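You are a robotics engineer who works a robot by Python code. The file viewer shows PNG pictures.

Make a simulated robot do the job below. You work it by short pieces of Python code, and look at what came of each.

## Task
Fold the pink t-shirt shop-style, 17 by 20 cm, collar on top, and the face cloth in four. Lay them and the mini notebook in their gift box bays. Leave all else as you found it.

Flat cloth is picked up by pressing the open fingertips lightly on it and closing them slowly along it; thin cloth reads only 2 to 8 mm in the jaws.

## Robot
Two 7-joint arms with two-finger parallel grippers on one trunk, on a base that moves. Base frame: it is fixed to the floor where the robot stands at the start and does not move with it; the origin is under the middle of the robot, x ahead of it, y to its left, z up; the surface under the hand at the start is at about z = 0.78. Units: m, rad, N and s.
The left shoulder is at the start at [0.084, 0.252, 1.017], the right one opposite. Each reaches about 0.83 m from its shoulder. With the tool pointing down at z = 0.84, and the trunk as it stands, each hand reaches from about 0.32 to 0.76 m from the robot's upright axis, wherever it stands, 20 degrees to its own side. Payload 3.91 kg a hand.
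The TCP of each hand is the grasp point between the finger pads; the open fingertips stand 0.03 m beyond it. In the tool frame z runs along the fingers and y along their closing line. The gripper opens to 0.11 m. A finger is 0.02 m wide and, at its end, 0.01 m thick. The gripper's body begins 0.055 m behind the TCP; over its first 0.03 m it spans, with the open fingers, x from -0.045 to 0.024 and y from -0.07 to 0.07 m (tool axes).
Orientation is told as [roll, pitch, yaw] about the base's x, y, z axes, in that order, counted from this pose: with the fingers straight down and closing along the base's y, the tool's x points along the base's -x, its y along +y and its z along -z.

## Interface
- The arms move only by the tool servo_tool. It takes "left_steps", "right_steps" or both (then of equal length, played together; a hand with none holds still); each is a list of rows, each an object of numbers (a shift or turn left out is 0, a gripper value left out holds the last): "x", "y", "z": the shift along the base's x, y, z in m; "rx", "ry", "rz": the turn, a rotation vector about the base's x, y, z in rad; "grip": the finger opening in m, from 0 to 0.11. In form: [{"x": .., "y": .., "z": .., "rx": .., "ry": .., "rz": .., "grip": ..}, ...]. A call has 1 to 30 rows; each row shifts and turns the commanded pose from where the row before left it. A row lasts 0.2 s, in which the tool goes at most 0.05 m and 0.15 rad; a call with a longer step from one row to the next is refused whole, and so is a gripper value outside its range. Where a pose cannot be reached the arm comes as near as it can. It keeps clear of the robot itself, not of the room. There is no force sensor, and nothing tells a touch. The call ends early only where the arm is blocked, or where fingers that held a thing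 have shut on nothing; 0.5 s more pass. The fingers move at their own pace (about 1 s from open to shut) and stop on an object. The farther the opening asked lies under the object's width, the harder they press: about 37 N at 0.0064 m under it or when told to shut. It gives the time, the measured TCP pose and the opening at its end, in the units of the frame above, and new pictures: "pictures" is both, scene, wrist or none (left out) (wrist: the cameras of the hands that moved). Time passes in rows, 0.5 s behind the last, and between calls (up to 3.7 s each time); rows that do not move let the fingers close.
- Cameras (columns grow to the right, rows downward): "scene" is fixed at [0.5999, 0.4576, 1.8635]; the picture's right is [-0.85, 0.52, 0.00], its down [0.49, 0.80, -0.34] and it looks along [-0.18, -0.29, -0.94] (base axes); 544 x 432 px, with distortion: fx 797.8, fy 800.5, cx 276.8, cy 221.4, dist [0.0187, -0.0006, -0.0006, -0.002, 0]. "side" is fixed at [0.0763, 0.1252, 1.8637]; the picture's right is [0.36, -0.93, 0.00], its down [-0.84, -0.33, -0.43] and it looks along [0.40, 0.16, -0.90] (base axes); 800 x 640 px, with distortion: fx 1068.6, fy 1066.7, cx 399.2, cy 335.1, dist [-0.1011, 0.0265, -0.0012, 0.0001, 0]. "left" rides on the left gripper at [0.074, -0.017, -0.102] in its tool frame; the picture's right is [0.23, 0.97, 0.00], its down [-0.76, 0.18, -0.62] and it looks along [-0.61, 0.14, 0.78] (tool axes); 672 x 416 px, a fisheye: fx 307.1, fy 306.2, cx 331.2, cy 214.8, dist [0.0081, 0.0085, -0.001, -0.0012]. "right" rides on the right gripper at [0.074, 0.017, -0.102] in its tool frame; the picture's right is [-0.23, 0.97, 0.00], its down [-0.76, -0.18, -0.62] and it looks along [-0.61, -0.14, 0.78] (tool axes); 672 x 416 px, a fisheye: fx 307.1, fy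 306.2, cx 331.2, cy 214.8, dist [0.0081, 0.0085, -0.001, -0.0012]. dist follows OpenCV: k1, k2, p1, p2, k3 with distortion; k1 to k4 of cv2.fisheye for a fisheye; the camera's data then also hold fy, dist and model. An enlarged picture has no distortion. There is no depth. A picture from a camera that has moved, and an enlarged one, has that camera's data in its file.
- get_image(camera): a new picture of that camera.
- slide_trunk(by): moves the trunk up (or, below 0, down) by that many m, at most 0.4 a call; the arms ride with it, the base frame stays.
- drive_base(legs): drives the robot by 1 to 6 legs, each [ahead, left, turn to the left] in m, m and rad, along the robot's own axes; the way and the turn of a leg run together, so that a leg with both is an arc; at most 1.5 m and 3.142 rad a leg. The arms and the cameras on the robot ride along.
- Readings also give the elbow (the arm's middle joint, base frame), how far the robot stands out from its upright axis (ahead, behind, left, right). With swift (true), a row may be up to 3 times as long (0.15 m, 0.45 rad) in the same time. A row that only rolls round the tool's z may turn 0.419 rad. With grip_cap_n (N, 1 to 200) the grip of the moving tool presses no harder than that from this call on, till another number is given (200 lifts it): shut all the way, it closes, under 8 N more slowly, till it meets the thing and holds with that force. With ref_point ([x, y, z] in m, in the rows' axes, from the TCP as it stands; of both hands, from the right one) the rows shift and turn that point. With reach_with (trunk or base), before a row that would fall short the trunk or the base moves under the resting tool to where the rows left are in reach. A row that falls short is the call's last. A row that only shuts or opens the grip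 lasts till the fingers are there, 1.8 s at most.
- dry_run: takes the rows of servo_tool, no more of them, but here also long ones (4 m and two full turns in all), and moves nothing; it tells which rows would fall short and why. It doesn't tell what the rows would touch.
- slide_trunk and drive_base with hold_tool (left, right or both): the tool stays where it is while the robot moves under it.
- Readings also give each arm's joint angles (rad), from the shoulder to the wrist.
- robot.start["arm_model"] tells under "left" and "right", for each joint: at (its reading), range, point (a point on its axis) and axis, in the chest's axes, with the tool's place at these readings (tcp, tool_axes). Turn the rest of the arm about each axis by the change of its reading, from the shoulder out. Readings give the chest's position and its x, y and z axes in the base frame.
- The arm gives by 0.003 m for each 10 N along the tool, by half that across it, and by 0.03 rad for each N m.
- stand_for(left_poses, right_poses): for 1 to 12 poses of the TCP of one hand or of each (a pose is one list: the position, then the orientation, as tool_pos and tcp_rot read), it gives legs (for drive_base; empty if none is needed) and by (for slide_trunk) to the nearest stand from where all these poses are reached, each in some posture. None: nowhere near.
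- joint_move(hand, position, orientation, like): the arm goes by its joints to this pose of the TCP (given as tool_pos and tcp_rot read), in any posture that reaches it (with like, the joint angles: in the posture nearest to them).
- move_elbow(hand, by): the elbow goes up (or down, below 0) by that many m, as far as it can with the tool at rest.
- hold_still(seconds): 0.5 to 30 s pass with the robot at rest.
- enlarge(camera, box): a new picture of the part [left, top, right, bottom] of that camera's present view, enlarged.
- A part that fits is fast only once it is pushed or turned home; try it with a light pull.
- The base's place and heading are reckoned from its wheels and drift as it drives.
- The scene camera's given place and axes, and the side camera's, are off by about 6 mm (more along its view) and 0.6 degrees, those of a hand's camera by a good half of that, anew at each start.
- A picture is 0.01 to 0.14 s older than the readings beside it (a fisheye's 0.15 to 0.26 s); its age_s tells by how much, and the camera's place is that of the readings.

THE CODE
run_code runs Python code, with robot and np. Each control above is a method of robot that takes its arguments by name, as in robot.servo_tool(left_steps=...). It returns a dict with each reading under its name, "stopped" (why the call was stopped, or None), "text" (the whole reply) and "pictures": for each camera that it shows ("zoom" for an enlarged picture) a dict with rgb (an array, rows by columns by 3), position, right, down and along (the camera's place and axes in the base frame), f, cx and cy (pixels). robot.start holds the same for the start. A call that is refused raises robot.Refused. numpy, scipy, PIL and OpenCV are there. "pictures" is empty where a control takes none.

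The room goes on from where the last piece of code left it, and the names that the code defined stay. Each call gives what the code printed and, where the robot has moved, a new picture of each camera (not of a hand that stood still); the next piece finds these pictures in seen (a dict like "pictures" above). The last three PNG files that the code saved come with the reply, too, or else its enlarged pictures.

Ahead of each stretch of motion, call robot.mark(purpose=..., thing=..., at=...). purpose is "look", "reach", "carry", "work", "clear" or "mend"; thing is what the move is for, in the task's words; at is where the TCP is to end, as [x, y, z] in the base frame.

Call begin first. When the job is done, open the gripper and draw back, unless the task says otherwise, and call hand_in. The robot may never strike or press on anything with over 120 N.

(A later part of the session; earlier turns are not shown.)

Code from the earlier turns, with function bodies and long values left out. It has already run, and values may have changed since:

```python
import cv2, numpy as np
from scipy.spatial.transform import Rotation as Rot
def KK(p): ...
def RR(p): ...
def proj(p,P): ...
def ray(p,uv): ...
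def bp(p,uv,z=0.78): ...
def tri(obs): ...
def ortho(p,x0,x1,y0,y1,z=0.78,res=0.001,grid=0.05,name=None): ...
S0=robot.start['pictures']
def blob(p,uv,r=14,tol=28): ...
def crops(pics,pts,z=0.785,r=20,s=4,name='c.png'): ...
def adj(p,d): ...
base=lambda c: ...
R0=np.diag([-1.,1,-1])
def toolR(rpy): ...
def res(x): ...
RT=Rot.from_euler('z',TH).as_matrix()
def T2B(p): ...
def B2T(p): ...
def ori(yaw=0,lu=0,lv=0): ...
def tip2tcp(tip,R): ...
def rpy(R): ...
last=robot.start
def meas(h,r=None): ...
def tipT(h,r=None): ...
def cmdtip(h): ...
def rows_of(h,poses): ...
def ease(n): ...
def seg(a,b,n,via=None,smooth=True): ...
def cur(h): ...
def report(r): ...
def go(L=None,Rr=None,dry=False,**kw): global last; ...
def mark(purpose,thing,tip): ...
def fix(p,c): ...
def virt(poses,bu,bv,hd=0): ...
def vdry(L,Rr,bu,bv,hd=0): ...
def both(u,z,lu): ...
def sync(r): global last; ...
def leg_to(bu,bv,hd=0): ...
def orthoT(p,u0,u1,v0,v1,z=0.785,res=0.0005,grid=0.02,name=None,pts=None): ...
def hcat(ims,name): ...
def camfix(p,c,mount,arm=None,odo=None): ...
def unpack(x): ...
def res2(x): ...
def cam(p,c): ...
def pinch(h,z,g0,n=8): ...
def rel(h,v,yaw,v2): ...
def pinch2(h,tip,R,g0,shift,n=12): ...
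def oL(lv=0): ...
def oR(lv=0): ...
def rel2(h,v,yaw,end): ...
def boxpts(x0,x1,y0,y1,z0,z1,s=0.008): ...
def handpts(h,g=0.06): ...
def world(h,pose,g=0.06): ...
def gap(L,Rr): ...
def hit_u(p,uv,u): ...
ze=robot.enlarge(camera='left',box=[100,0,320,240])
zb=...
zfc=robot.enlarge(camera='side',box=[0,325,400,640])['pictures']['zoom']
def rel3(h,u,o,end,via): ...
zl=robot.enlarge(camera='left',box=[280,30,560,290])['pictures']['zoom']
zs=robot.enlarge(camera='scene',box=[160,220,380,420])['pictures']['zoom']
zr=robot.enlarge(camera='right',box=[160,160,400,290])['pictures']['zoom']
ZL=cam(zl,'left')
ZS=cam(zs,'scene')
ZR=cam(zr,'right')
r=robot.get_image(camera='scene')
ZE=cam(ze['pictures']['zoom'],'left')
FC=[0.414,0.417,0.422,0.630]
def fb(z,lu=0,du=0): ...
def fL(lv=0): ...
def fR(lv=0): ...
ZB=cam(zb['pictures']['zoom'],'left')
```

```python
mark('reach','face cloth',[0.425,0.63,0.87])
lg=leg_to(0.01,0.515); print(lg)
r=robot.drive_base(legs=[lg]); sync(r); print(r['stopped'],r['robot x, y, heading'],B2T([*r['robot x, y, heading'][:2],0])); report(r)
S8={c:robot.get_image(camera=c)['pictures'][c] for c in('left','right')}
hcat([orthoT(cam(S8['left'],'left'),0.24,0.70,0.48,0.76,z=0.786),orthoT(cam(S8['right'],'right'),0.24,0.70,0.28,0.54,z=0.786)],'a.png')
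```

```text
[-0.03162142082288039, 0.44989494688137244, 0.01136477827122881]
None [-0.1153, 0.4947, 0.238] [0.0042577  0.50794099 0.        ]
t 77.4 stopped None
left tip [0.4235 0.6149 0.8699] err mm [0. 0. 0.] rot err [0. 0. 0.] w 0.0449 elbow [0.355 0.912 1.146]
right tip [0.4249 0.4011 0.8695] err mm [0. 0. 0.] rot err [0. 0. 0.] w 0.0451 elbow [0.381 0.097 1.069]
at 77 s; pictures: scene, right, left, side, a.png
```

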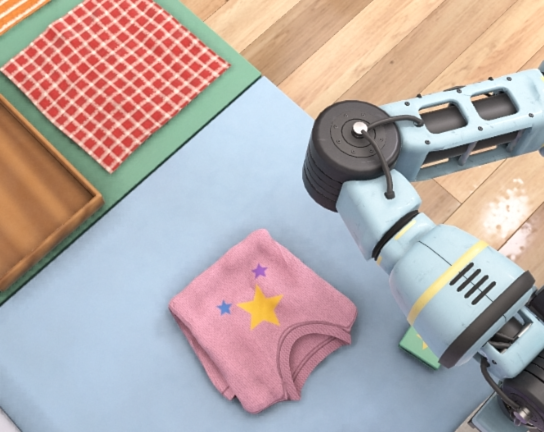

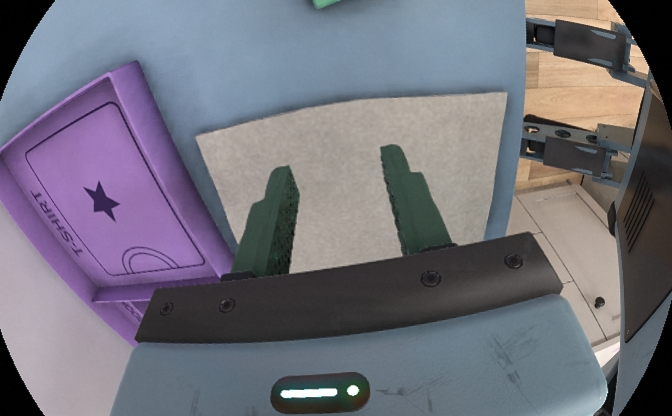

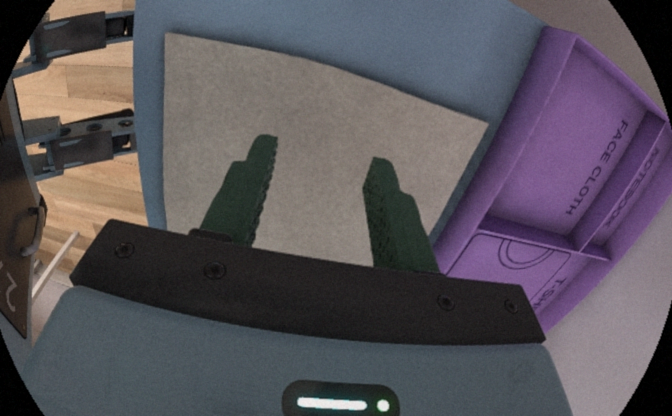

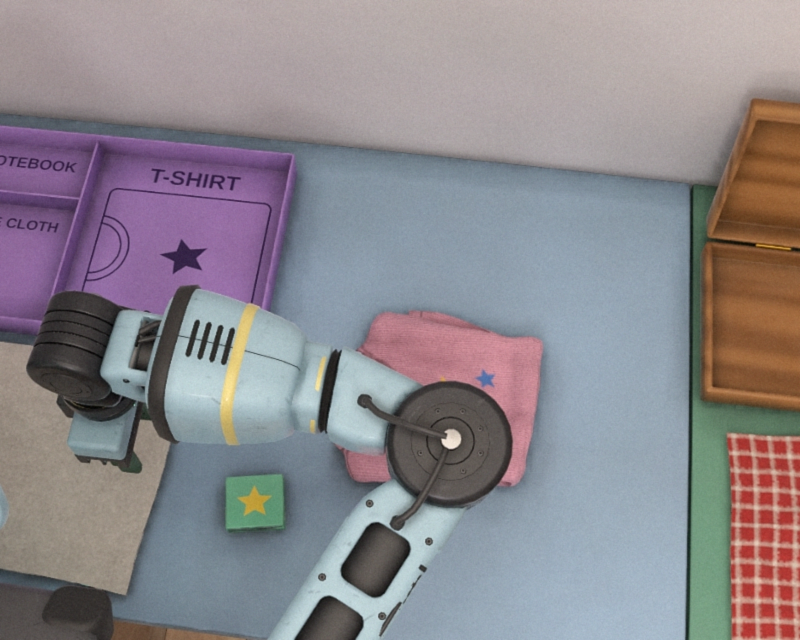

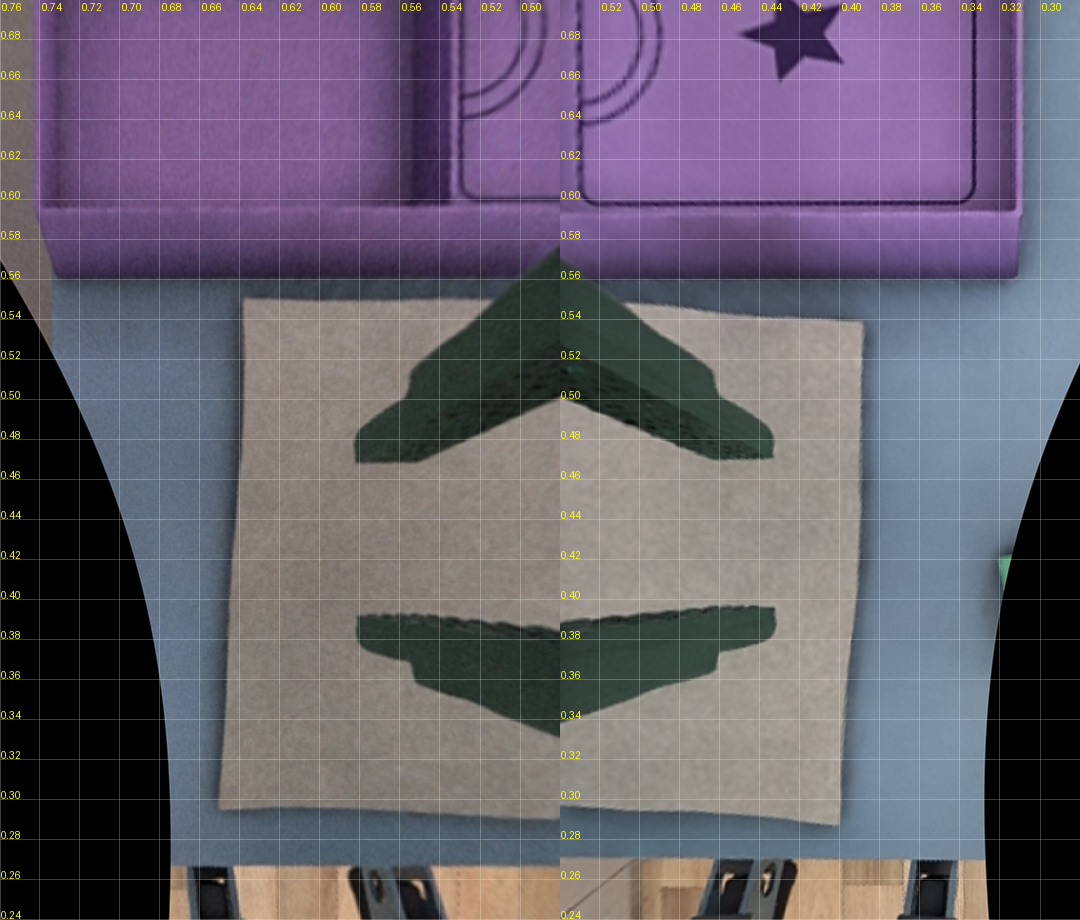

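```python
tl=[0.4225,0.625,0.7828]; tr=[0.4125,0.407,0.7828]
mark('reach','face cloth',tl)
L=seg(cur('left'),(tl,ori(-92.6),None),8,via=[[0.4225,0.625,0.82]]); Rr=seg(cur('right'),(tr,ori(87.4),None),8,via=[[0.4125,0.407,0.82]])
print(gap(L,Rr).min())
r=go(L,Rr)
eL=tipT('left')[2]-tl[2]; eR=tipT('right')[2]-tr[2]
if 0.0015<eL<0.006 and 0.0015<eR<0.006:
    tl[2]=tipT('left')[2]-0.003; tr[2]=tipT('right')[2]-0.003
    mark('work','face cloth',tl)
    r=go(pinch2('left',tl,ori(-92.6),0.045,[0,0,0]),pinch2('right',tr,ori(87.4),0.045,[0,0,0]))
```

```text
0.084
t 79.3 stopped None
left tip [0.4229 0.6251 0.7867] err mm [0.2 0.1 3.9] rot err [ 0.001 -0.004 -0.   ] w 0.0449 elbow [0.371 0.913 1.104]
right tip [0.4131 0.4076 0.7864] err mm [0.5 0.6 3.6] rot err [ 0.001 -0.003  0.005] w 0.045 elbow [0.388 0.101 1.027]
t 84.0 stopped None
left tip [0.4235 0.6249 0.7868] err mm [0.8 0.1 3.1] rot err [-0.005 -0.008 -0.   ] w 0.0044 elbow [0.371 0.914 1.103]
right tip [0.4127 0.4083 0.7866] err mm [0.2 1.2 3.2] rot err [0.003 0.001 0.002] w 0.0045 elbow [0.387 0.101 1.026]
at 84 s; pictures: scene, right, left, side
```

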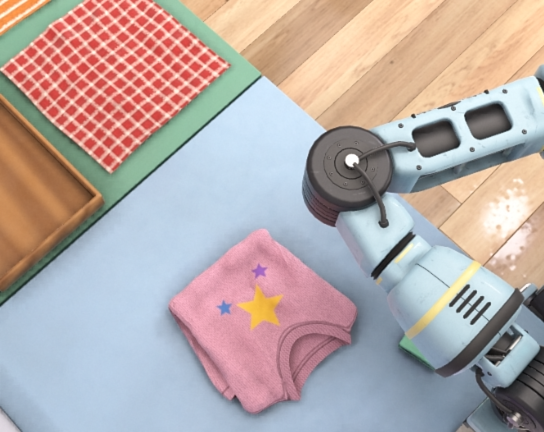

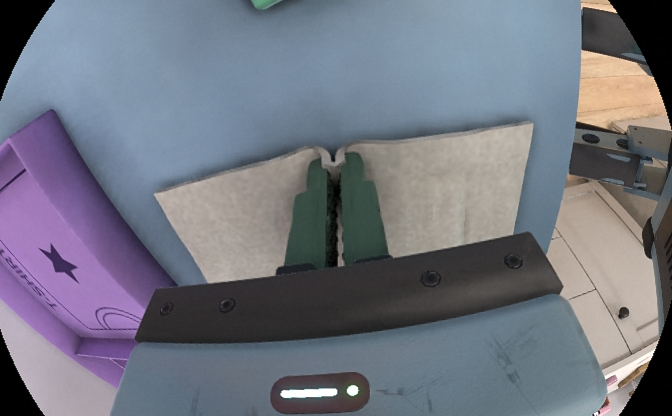

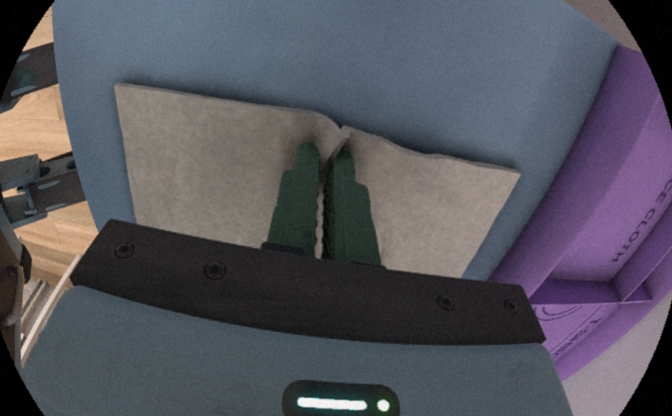

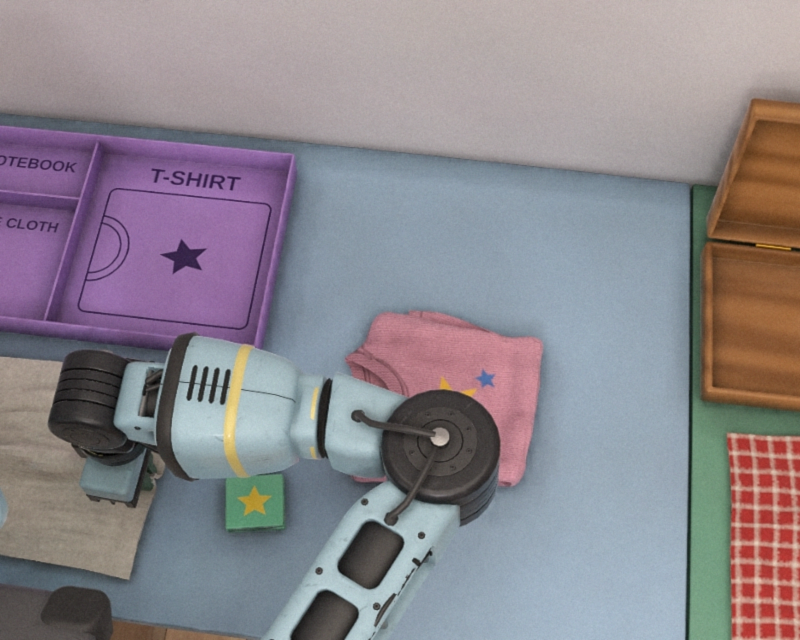

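```python
mark('work','face cloth',[0.503,0.626,0.797])
def f1(h,v,yaw):
    top=([0.375,v,0.908],ori(yaw,5),None)
    P=seg(cur(h),top,11,via=[[0.41,v,0.87]])
    P+=seg(top,([0.503,v,0.797],ori(yaw,22),None),15,via=[[0.395,v,0.875],[0.45,v,0.828]])
    return P
L=f1('left',0.626,-90); Rr=f1('right',0.407,90)
d=go(L,Rr,dry=True)
if 'every row' in d['text']:
    r=go(L,Rr)
    za=robot.enlarge(camera='right',box=[280,50,520,260]); zb=robot.enlarge(camera='left',box=[130,30,380,250])
```

```text
[(np.float64(0.016), np.float64(0.025)), (np.float64(0.016), np.float64(0.025))] every row is in reach
t 89.7 stopped None
left tip [0.5034 0.6269 0.7971] err mm [0.3 0.9 0.2] rot err [ 0.001 -0.005 -0.002] w 0.0039 elbow [0.402 0.871 1.047]
right tip [0.5038 0.4076 0.7962] err mm [ 0.8  0.6 -0.8] rot err [-0.     0.     0.004] w 0.0039 elbow [0.41  0.155 1.008]
at 90 s; pictures: scene, right, left, side, 118_zoom.png, 119_zoom.png
```

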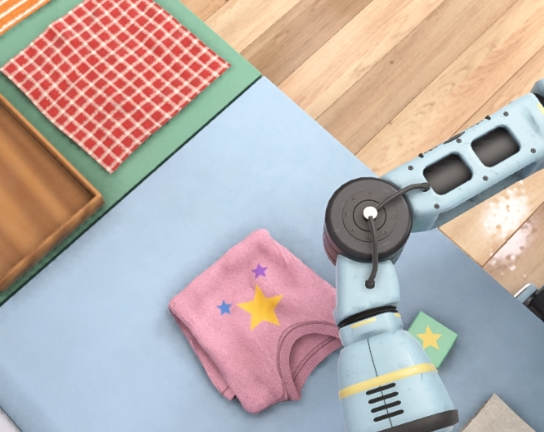

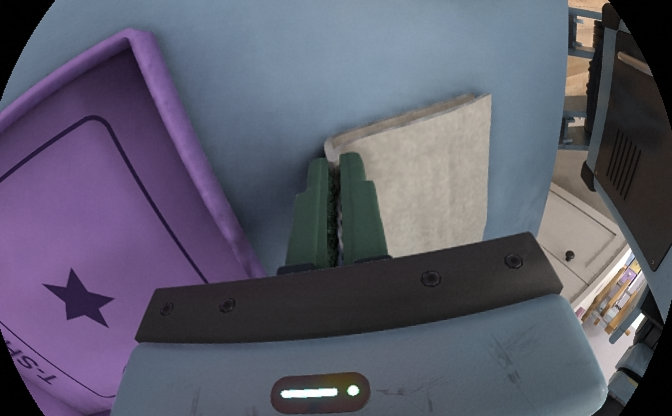

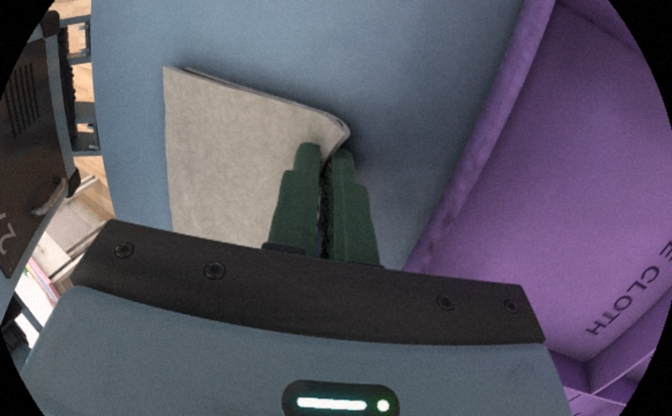

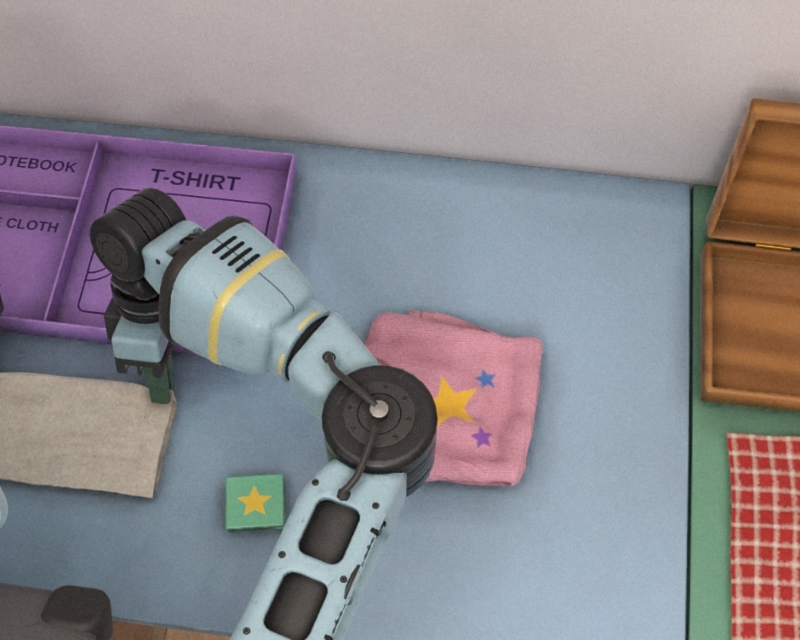

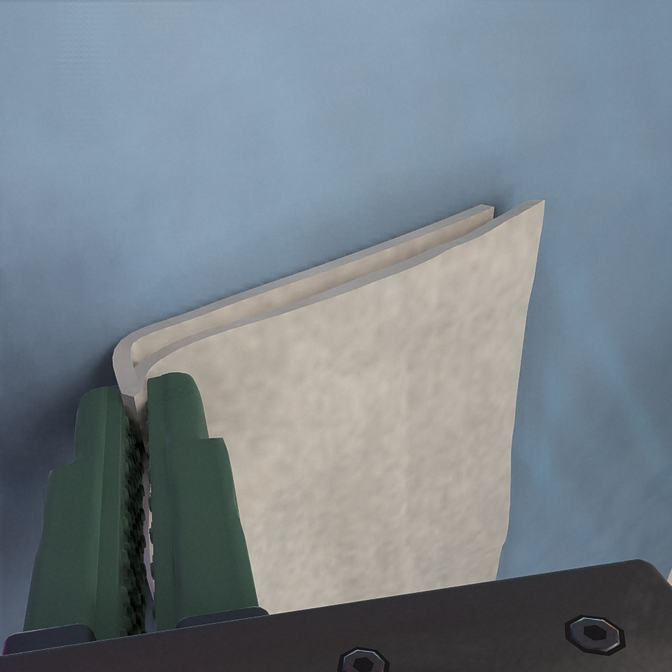

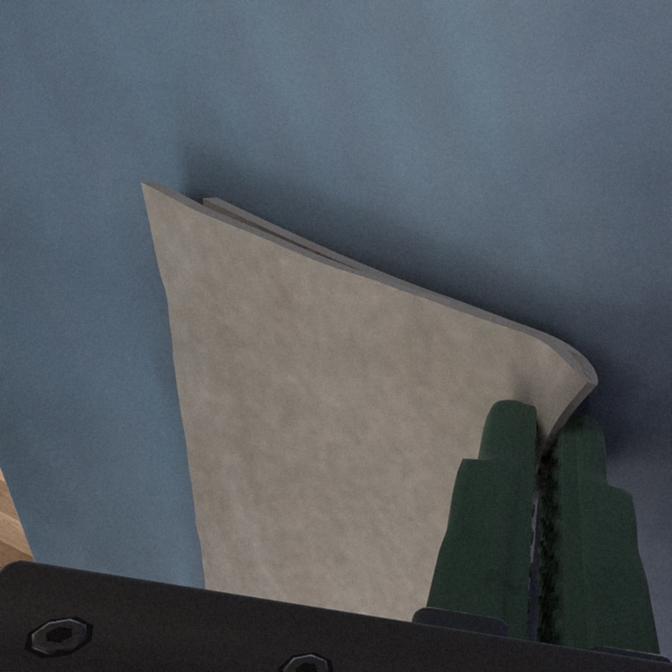

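```python
FA=0.425; FB=0.501; FV=0.518
def fL(lv=0): return ori(-179.9,13,lv)
def fR(lv=0): return ori(0,-24,lv)
def rel4(h,v,yaw,end,via):
    a=cur(h); P=[(a[0],a[1],0.022)]
    b=([0.530,v,0.828],ori(yaw,12),0.03)
    P+=seg((a[0],a[1],0.022),b,4,via=[[0.523,v,0.801]],smooth=False)
    P+=seg(b,end,15,via=via)
    return P
L=rel4('left',0.626,-90,([FB,FV,0.825],fL(),0.05),[[0.535,0.63,0.865],[FB+0.015,0.59,0.865]])
Rr=rel4('right',0.407,90,([FA,FV,0.825],fR(),0.05),[[0.52,0.40,0.865],[FA-0.015,0.44,0.865]])
print(gap(L,Rr)); d=go(L,Rr,dry=True)
if 'every row' in d['text'] and gap(L,Rr).min()>0.012:
    mark('clear','face cloth',[0.53,0.626,0.828]); r=go(L[:5],Rr[:5])
    mark('reach','face cloth',[FB,FV,0.825]); r=go(L[5:],Rr[5:])
    S9={c:robot.get_image(camera=c)['pictures'][c] for c in('left','right')}
    hcat([orthoT(cam(S9['left'],'left'),0.36,0.58,0.36,0.68,z=0.790),orthoT(cam(S9['right'],'right'),0.36,0.58,0.36,0.68,z=0.790)],'a.png')
```

```text
[0.089 0.089 0.089 0.089 0.089 0.092 0.094 0.094 0.092 0.088 0.081 0.072
 0.063 0.054 0.046 0.039 0.034 0.03  0.027 0.026]
[(np.float64(0.014), np.float64(0.131)), (np.float64(0.018), np.float64(0.139))] every row is in reach
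t 91.4 stopped None
left tip [0.5307 0.6267 0.8284] err mm [0.7 0.8 0.4] rot err [-0.005  0.    -0.004] w 0.0284 elbow [0.396 0.876 1.073]
right tip [0.5305 0.4074 0.8282] err mm [0.6 0.5 0.2] rot err [-0.003  0.005  0.003] w 0.0299 elbow [0.408 0.15  1.035]
t 94.8 stopped None
left tip [0.5017 0.5187 0.8253] err mm [0.8 0.7 0.3] rot err [ 0.001  0.002 -0.001] w 0.0484 elbow [0.42  0.798 1.04 ]
right tip [0.4254 0.5189 0.8241] err mm [ 0.4  0.8 -0.9] rot err [ 0.003 -0.001  0.003] w 0.049 elbow [0.419 0.224 1.069]
at 95 s; pictures: scene, right, left, side, a.png
```

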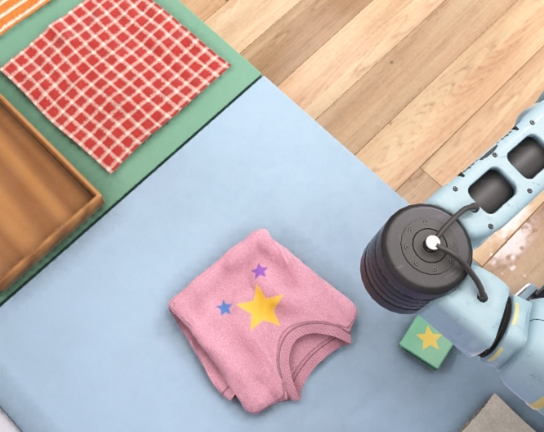

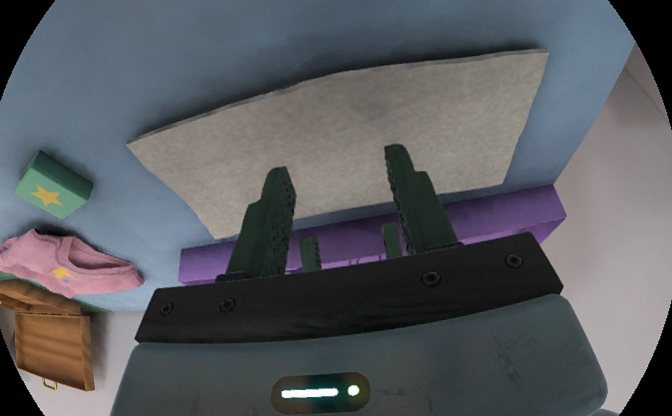

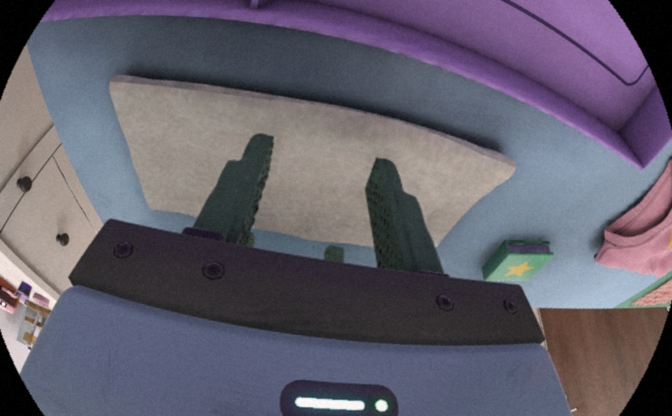

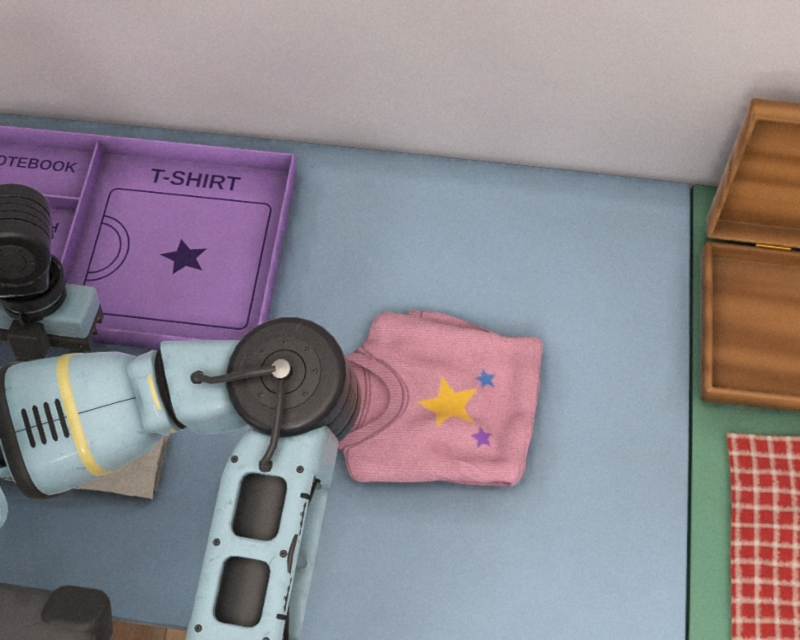

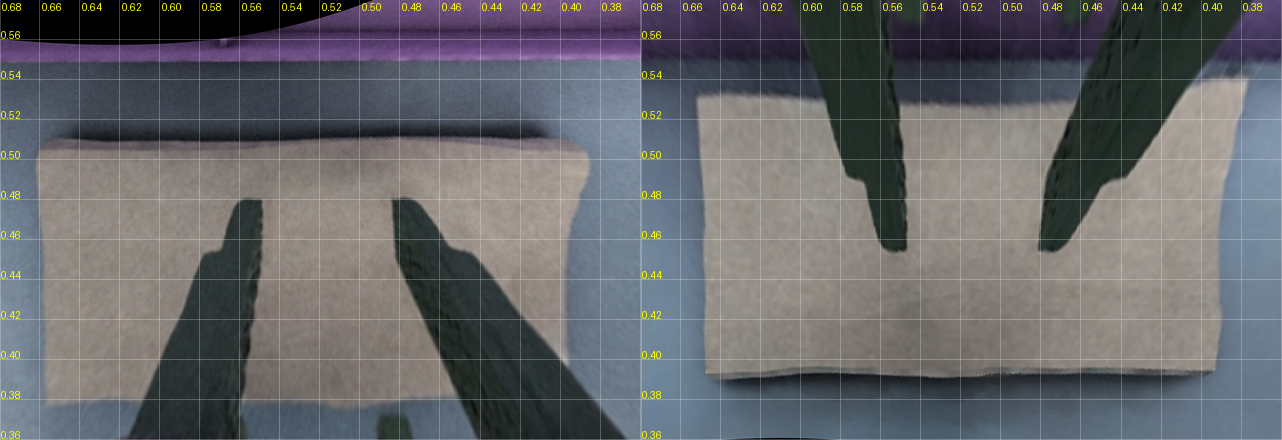

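```python
FA=0.423; FB=0.497
tl=[FB,0.5255,0.7865]; tr=[FA,0.523,0.7875]
mark('reach','face cloth',tl)
r=go(seg(cur('left'),(tl,fL(),0.055),5),seg(cur('right'),(tr,fR(),0.055),5))
eL=tipT('left')[2]-tl[2]; eR=tipT('right')[2]-tr[2]
if 0.0015<eL<0.007 and 0.0015<eR<0.007:
    tl[2]=tipT('left')[2]-0.003; tr[2]=tipT('right')[2]-0.003
    mark('work','face cloth',tl)
    r=go(pinch2('left',tl,fL(),0.055,[0,0,0],14),pinch2('right',tr,fR(),0.055,[0,0,0],14))
```

```text
t 96.2 stopped None
left tip [0.498  0.5258 0.7908] err mm [1.  0.4 4.3] rot err [ 0.    -0.002  0.002] w 0.0554 elbow [0.421 0.807 1.025]
right tip [0.4238 0.5234 0.7923] err mm [0.5 0.4 4.7] rot err [ 0.004 -0.009  0.   ] w 0.0548 elbow [0.422 0.234 1.051]
t 106.1 stopped None
left tip [0.4965 0.5261 0.7913] err mm [-0.6  0.6  3.6] rot err [-0.002 -0.005 -0.005] w 0.0087 elbow [0.42  0.808 1.024]
right tip [0.4236 0.5247 0.7933] err mm [0.5 1.7 4. ] rot err [ 0.001 -0.003 -0.   ] w 0.009 elbow [0.422 0.234 1.05 ]
at 106 s; pictures: scene, right, left, side
```

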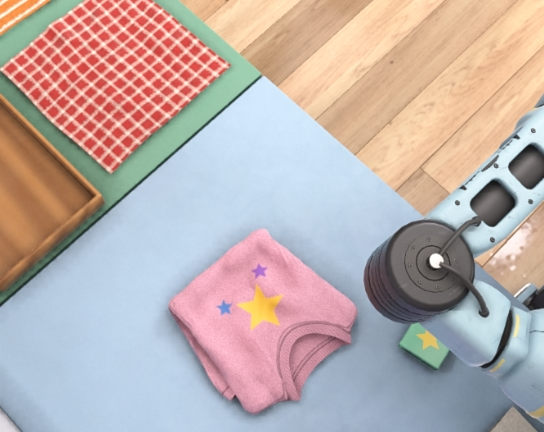

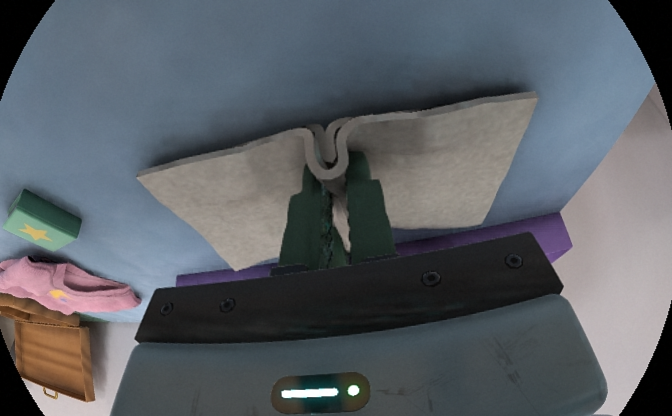

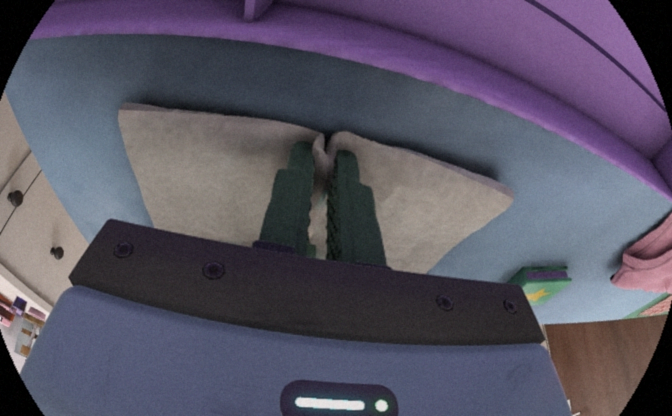

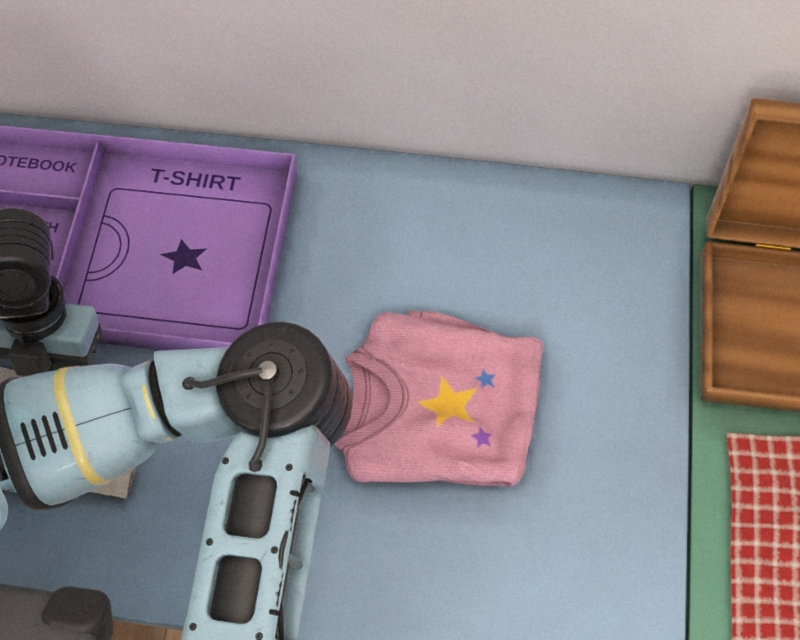

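```python
mark('work','face cloth',[FB,0.485,0.803])
def f2(h,u,o,dv):
    top=([u,0.612+dv,0.905],o(-15),None)
    P=seg(cur(h),top,11,via=[[u,0.555+dv,0.86]])
    P+=seg(top,([u,0.482+dv,0.803],o(-20),None),15,via=[[u,0.595+dv,0.875],[u,0.54+dv,0.835]])
    return P
L=f2('left',FB,fL,0.002); Rr=f2('right',FA,fR,0.0)
print(gap(L,Rr).min()); d=go(L,Rr,dry=True)
if 'every row' in d['text']:
    r=go(L,Rr)
    za=robot.enlarge(camera='right',box=[280,50,560,260]); zb=robot.enlarge(camera='left',box=[100,30,380,250])
```

```text
0.016
[(np.float64(0.016), np.float64(0.03)), (np.float64(0.016), np.float64(0.029))] every row is in reach
t 111.8 stopped None
left tip [0.4967 0.4851 0.8034] err mm [-0.2  1.3  0.5] rot err [-0.007  0.002  0.001] w 0.0085 elbow [0.413 0.685 1.057]
right tip [0.4237 0.4829 0.803 ] err mm [0.7 0.9 0.1] rot err [-0. -0.  0.] w 0.0087 elbow [0.391 0.107 1.019]
at 112 s; pictures: scene, right, left, side, 132_zoom.png, 133_zoom.png
```

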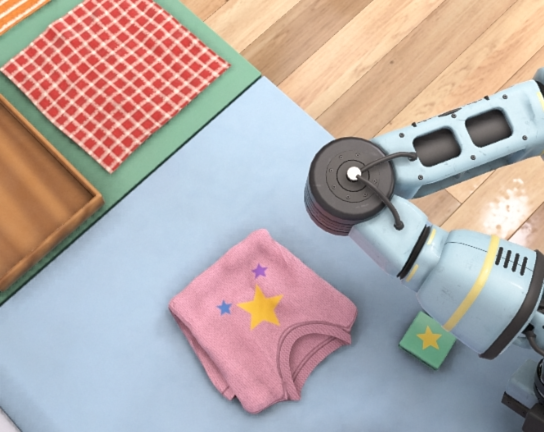

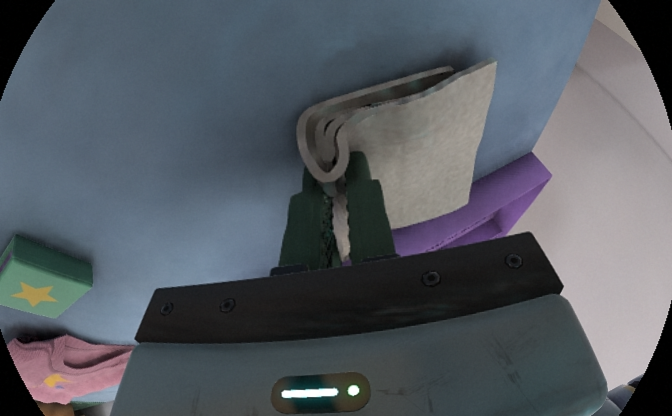

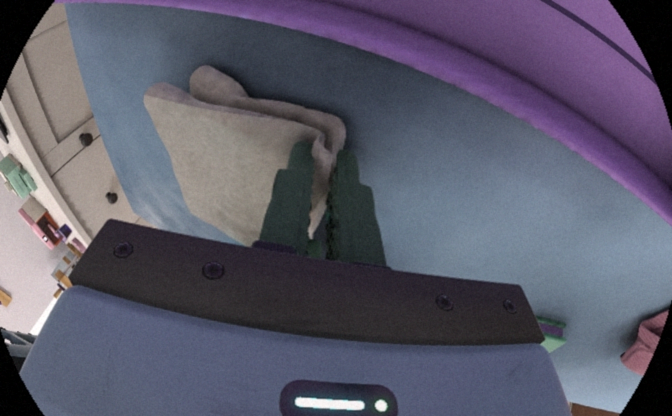

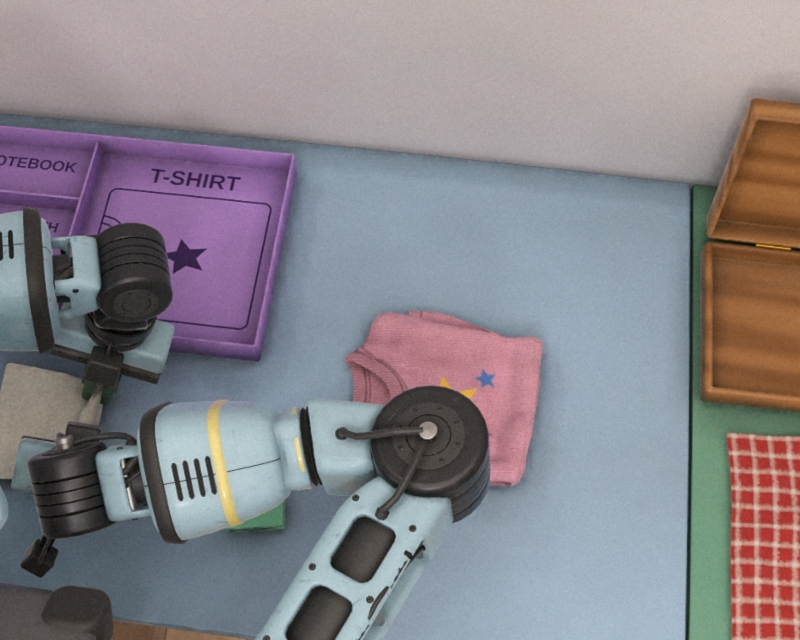

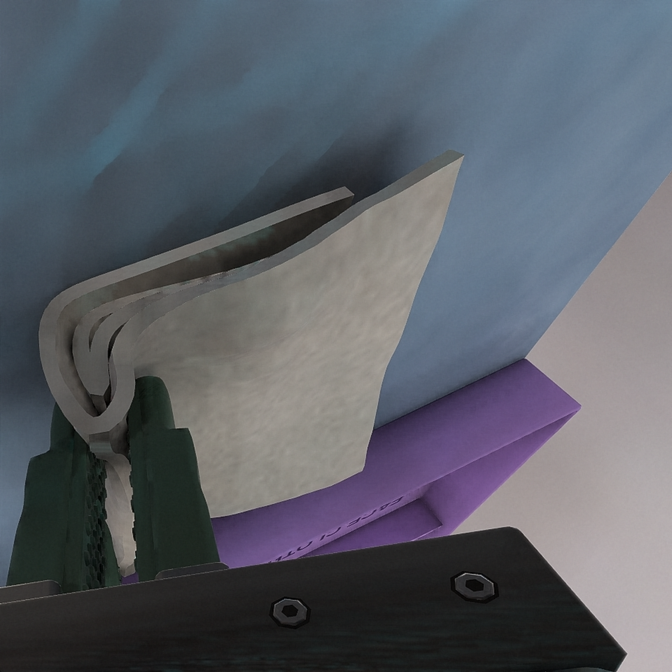

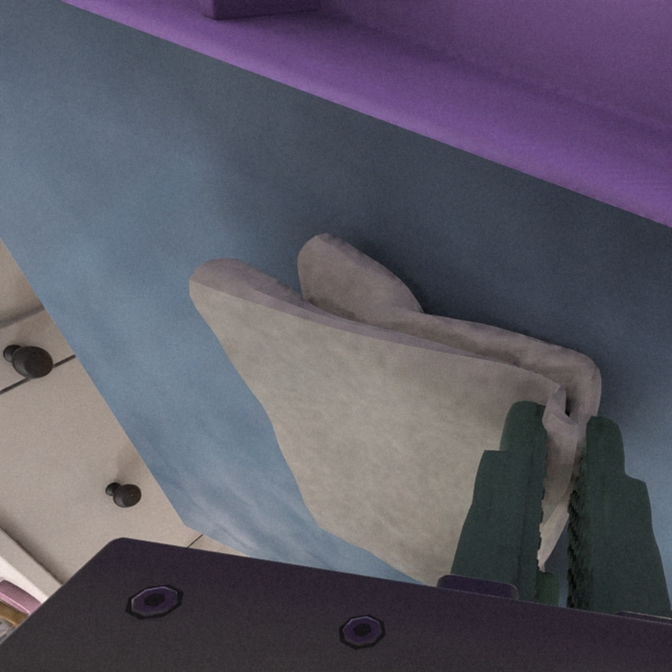

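```python
ZR=cam(za['pictures']['zoom'],'right'); ZL=cam(zb['pictures']['zoom'],'left')
X,e=tri([(ZR,(461,153)),(ZL,(320,527))]); print('top near corner',np.round(B2T(X),4),e)
X,e=tri([(ZR,(364,470)),(ZL,(192,285))]); print('top far corner',np.round(B2T(X),4),e)
print('bottom near',np.round(B2T(bp(ZR,[(347,186)],0.784)),4),np.round(B2T(bp(ZR,[(354,194)],0.787)),4))
print('bottom far',np.round(B2T(bp(ZL,[(320,235)],0.786)),4),np.round(B2T(bp(ZL,[(300,265)],0.795)),4))
for lv in (-35,-42):
  for bv in (0.508,0.43,0.38):
    Ls=[([FB,0.484,0.803],fL(-20),None),([FB,0.455,0.797],fL(lv),None),([FB,0.425,0.83],fL(lv+15),None)]
    Rs=[([FA,0.482,0.803],fR(-20),None),([FA,0.453,0.799],fR(lv),None),([FA,0.423,0.83],fR(lv+15),None)]
    print(lv,bv,vdry(Ls,Rs,0.004,bv)[:160],gap(Ls,Rs),[round(world(h,P[1],0.01)[:,2].min(),4) for h,P in(('left',Ls),('right',Rs))])
```

```text
top near corner [0.389  0.5844 0.8035] [0.0037, 0.0037]
top far corner [0.5109 0.5817 0.8224] [0.0026, 0.0026]
bottom near [[0.3997 0.5652 0.784 ]] [[0.4004 0.5654 0.787 ]]
bottom far [[0.5132 0.5756 0.786 ]] [[0.5074 0.5766 0.795 ]]
-35 0.508 left hand would fall short: row 2, 3 (row 2: the arm would meet the robot's body; short by 0.03 m and 0.209 rad; no clear posture reaches the last pose from her [0.016 0.008 0.016] [np.float64(0.7852), np.float64(0.7857)]
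-35 0.43 every row is in reach [0.016 0.008 0.016] [np.float64(0.7852), np.float64(0.7857)]
-35 0.38 every row is in reach [0.016 0.008 0.016] [np.float64(0.7852), np.float64(0.7857)]
-42 0.508 left hand would fall short: row 2, 3 (row 2: the arm would meet the robot's body; short by 0.033 m and 0.314 rad; no clear posture reaches the last pose from he [0.016 0.004 0.013] [np.float64(0.7837), np.float64(0.7843)]
-42 0.43 left hand would fall short: row 2 (row 2: the arm would meet the robot's body; short by 0.006 m and 0.052 rad; another posture of the arm reaches the last pose; [0.016 0.004 0.013] [np.float64(0.7837), np.float64(0.7843)]
-42 0.38 every row is in reach [0.016 0.004 0.013] [np.float64(0.7837), np.float64(0.7843)]
at 112 s; pictures: scene, side
```

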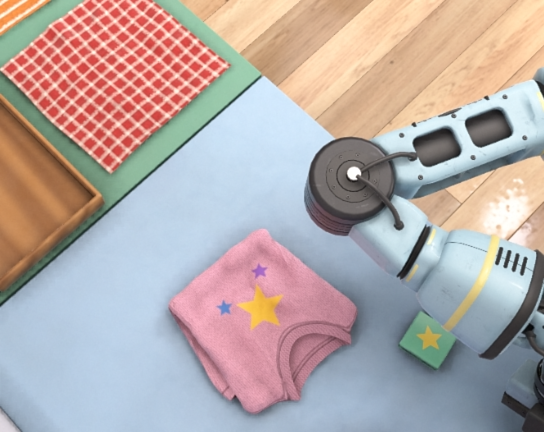

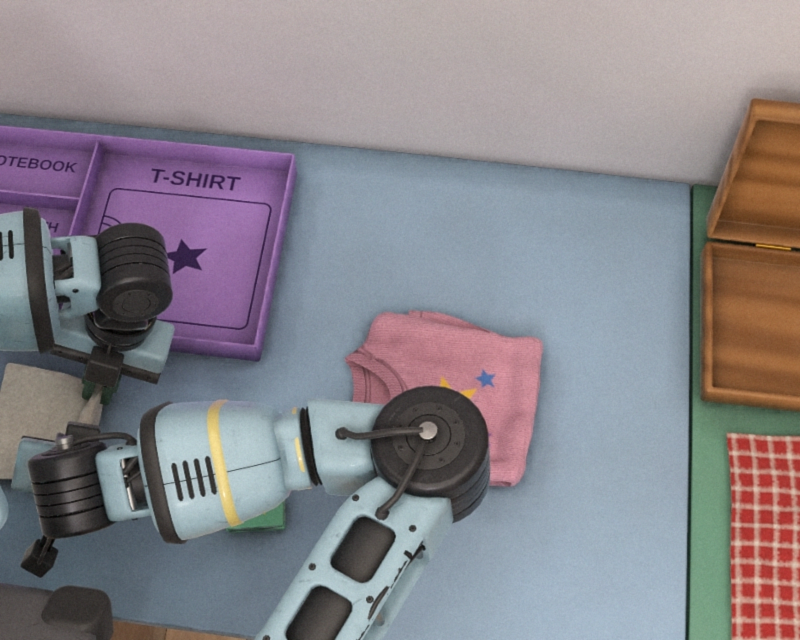

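```python
def ori(yaw=0,lu=0,lv=0):
    return RT@Rot.from_euler('x',-lv,degrees=True).as_matrix()@Rot.from_euler('y',lu,degrees=True).as_matrix()@Rot.from_euler('z',yaw,degrees=True).as_matrix()@R0
def sL(lv=0,yaw=0): return ori(-179.9+yaw,6,lv)
def sR(lv=0,yaw=0): return ori(yaw,-24,lv)
def rel5(h,u,v,o,end):
    a=cur(h); P=[(a[0],a[1],0.034)]
    b=([u,v-0.042,0.838],o(-4),0.04)
    P+=seg((a[0],a[1],0.034),b,5,via=[[u,v-0.028,0.807]],smooth=False)
    P+=seg(b,end,7,via=[[u+0.005,v-0.045,0.868]])
    return P
L=rel5('left',FB,0.484,fL,([0.538,0.515,0.868],sL(),0.06)); Rr=rel5('right',FA,0.482,fR,([0.438,0.515,0.868],sR(),0.06))
print(gap(L,Rr)); d=go(L,Rr,dry=True)
if 'every row' in d['text'] and gap(L,Rr).min()>0.012:
    mark('clear','face cloth',[0.538,0.515,0.868]); r=go(L,Rr)
    for bu,bv in ((0.08,0.44),(0.10,0.44),(0.10,0.41),(0.12,0.44)):
        ks=[(0.54,0.965,-10),(0.53,0.93,-10),(0.41,0.80,0),(0.385,0.795,0),(0.385,0.86,0)]
        Ls=[([0.725,v,z],sL(lv),None) for v,z,lv in ks]; Rs=[([0.625,v,z],sR(lv),None) for v,z,lv in ks]
        print(bu,bv,vdry(Ls,Rs,bu,bv)[:330])
    S10={c:robot.get_image(camera=c)['pictures'][c] for c in('left','right')}
    hcat([orthoT(cam(S10['left'],'left'),0.36,0.58,0.40,0.66,z=0.80),orthoT(cam(S10['right'],'right'),0.36,0.58,0.40,0.66,z=0.80)],'a.png')
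```

```text
[0.016 0.018 0.02  0.022 0.023 0.024 0.023 0.022 0.023 0.025 0.028 0.032
 0.036]
[(np.float64(0.02), np.float64(0.056)), (np.float64(0.019), np.float64(0.056))] every row is in reach
t 115.4 stopped None
left tip [0.5378 0.5163 0.8681] err mm [-0.2  1.2  0.1] rot err [0.004 0.001 0.001] w 0.0604 elbow [0.414 0.787 1.094]
right tip [0.4382 0.5159 0.868 ] err mm [ 0.3  0.9 -0. ] rot err [ 0.001  0.002 -0.001] w 0.0607 elbow [0.413 0.215 1.094]
0.08 0.44 left hand would fall short: row 3, 4, 5 (row 3: the arm would meet the robot's body; short by 0.043 m and 0.052 rad; no clear posture reaches the last pose from here; it does with the base 0.1 m ahead and 0.0 to the left; it does with the tool turned by [0.122, -0.506, 0.0] rad about the base axes; with reach_with the robot look
0.1 0.44 left hand would fall short: row 4, 5 (row 4: the arm would meet the robot's body; short by 0.014 m and 0.0 rad; no clear posture reaches the last pose from here; it does with the base 0.1 m ahead and 0.0 to the left; it does with the tool turned by [-0.14, -0.227, 0.017] rad about the base axes; with reach_with the robot looks f
0.1 0.41 every row is in reach
0.12 0.44 every row is in reach
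at 115 s; pictures: scene, right, left, side, a.png
```

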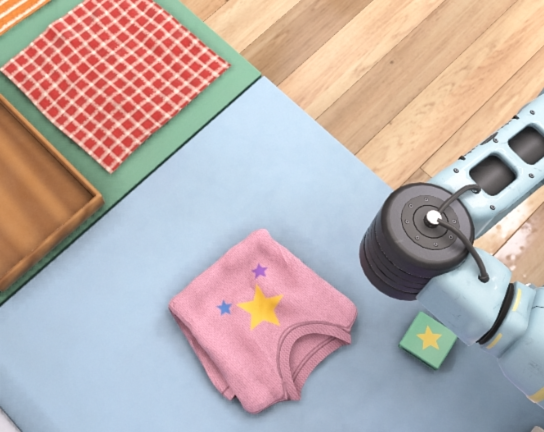

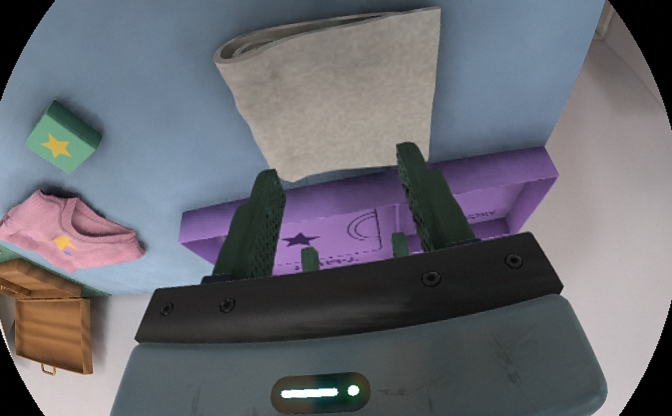

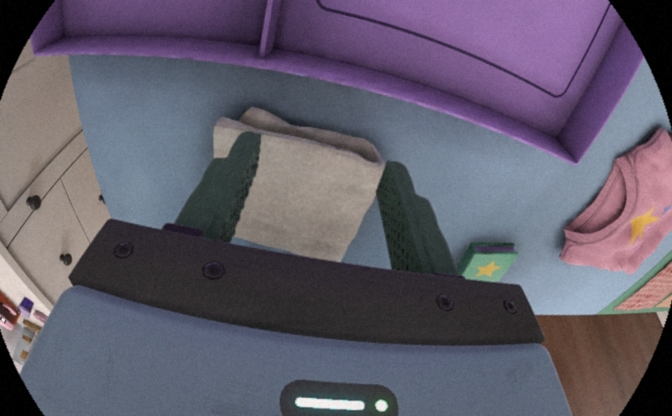

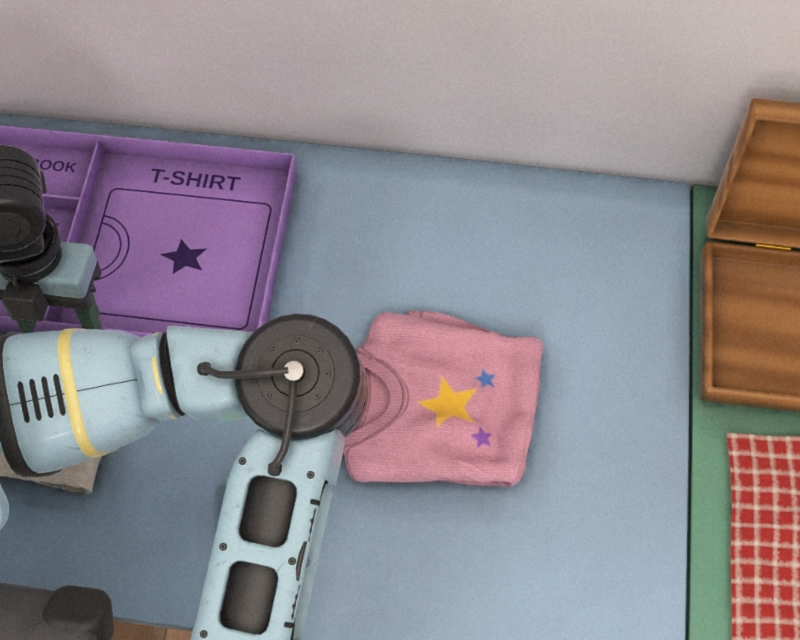

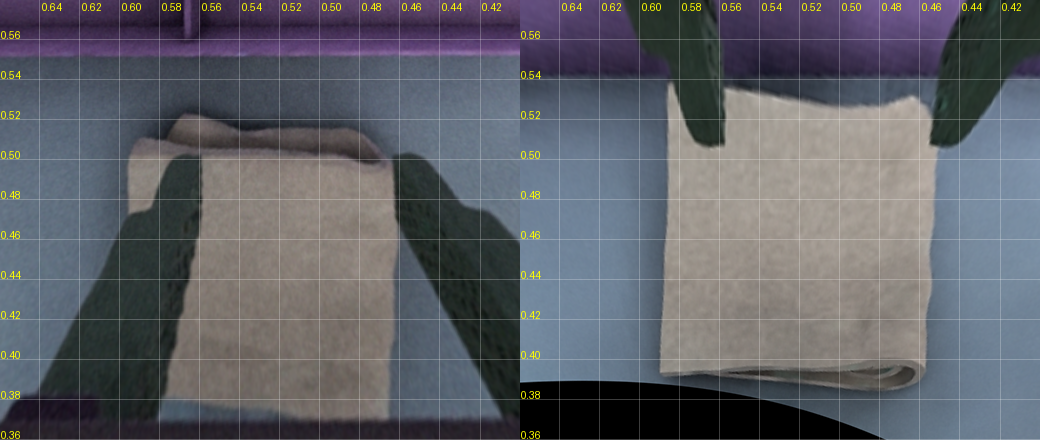

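```python
mark('reach','pink t-shirt',[0.584,0.05,0.868])
lg=leg_to(0.052,0.04); print(lg)
r=robot.drive_base(legs=[lg]); sync(r); print(r['stopped'],r['robot x, y, heading'],B2T([*r['robot x, y, heading'][:2],0])); report(r)
S11={c:robot.get_image(camera=c)['pictures'][c] for c in('left','right')}
hcat([orthoT(cam(S11['left'],'left'),0.40,0.68,-0.04,0.26,z=0.805),orthoT(cam(S11['right'],'right'),0.40,0.68,-0.04,0.26,z=0.805)],'a.png')
for k,u in {'Y':(0.531,0.103),'P':(0.4966,0.0644),'B':(0.566,0.067)}.items():
    print(k,[np.round(proj(cam(S11[c],c),T2B([*u,0.808]))[0]) for c in('left','right')])
```

```text
[0.047546585104230245, -0.4681505176221769, -0.0006352217287711737]
None [0.0405, 0.056, 0.243] [0.05253238 0.04490656 0.        ]
t 119.8 stopped None
left tip [0.584  0.0562 0.8679] err mm [0. 0. 0.] rot err [0. 0. 0.] w 0.0604 elbow [0.46  0.327 1.093]
right tip [0.4847 0.0562 0.8674] err mm [0. 0. 0.] rot err [0. 0. 0.] w 0.0607 elbow [ 0.458 -0.245  1.094]
Y [array([252., 159.]), array([403., 131.])]
P [array([296., 202.]), array([344., 107.])]
B [array([308., 127.]), array([361., 167.])]
at 120 s; pictures: scene, right, left, side, a.png
```

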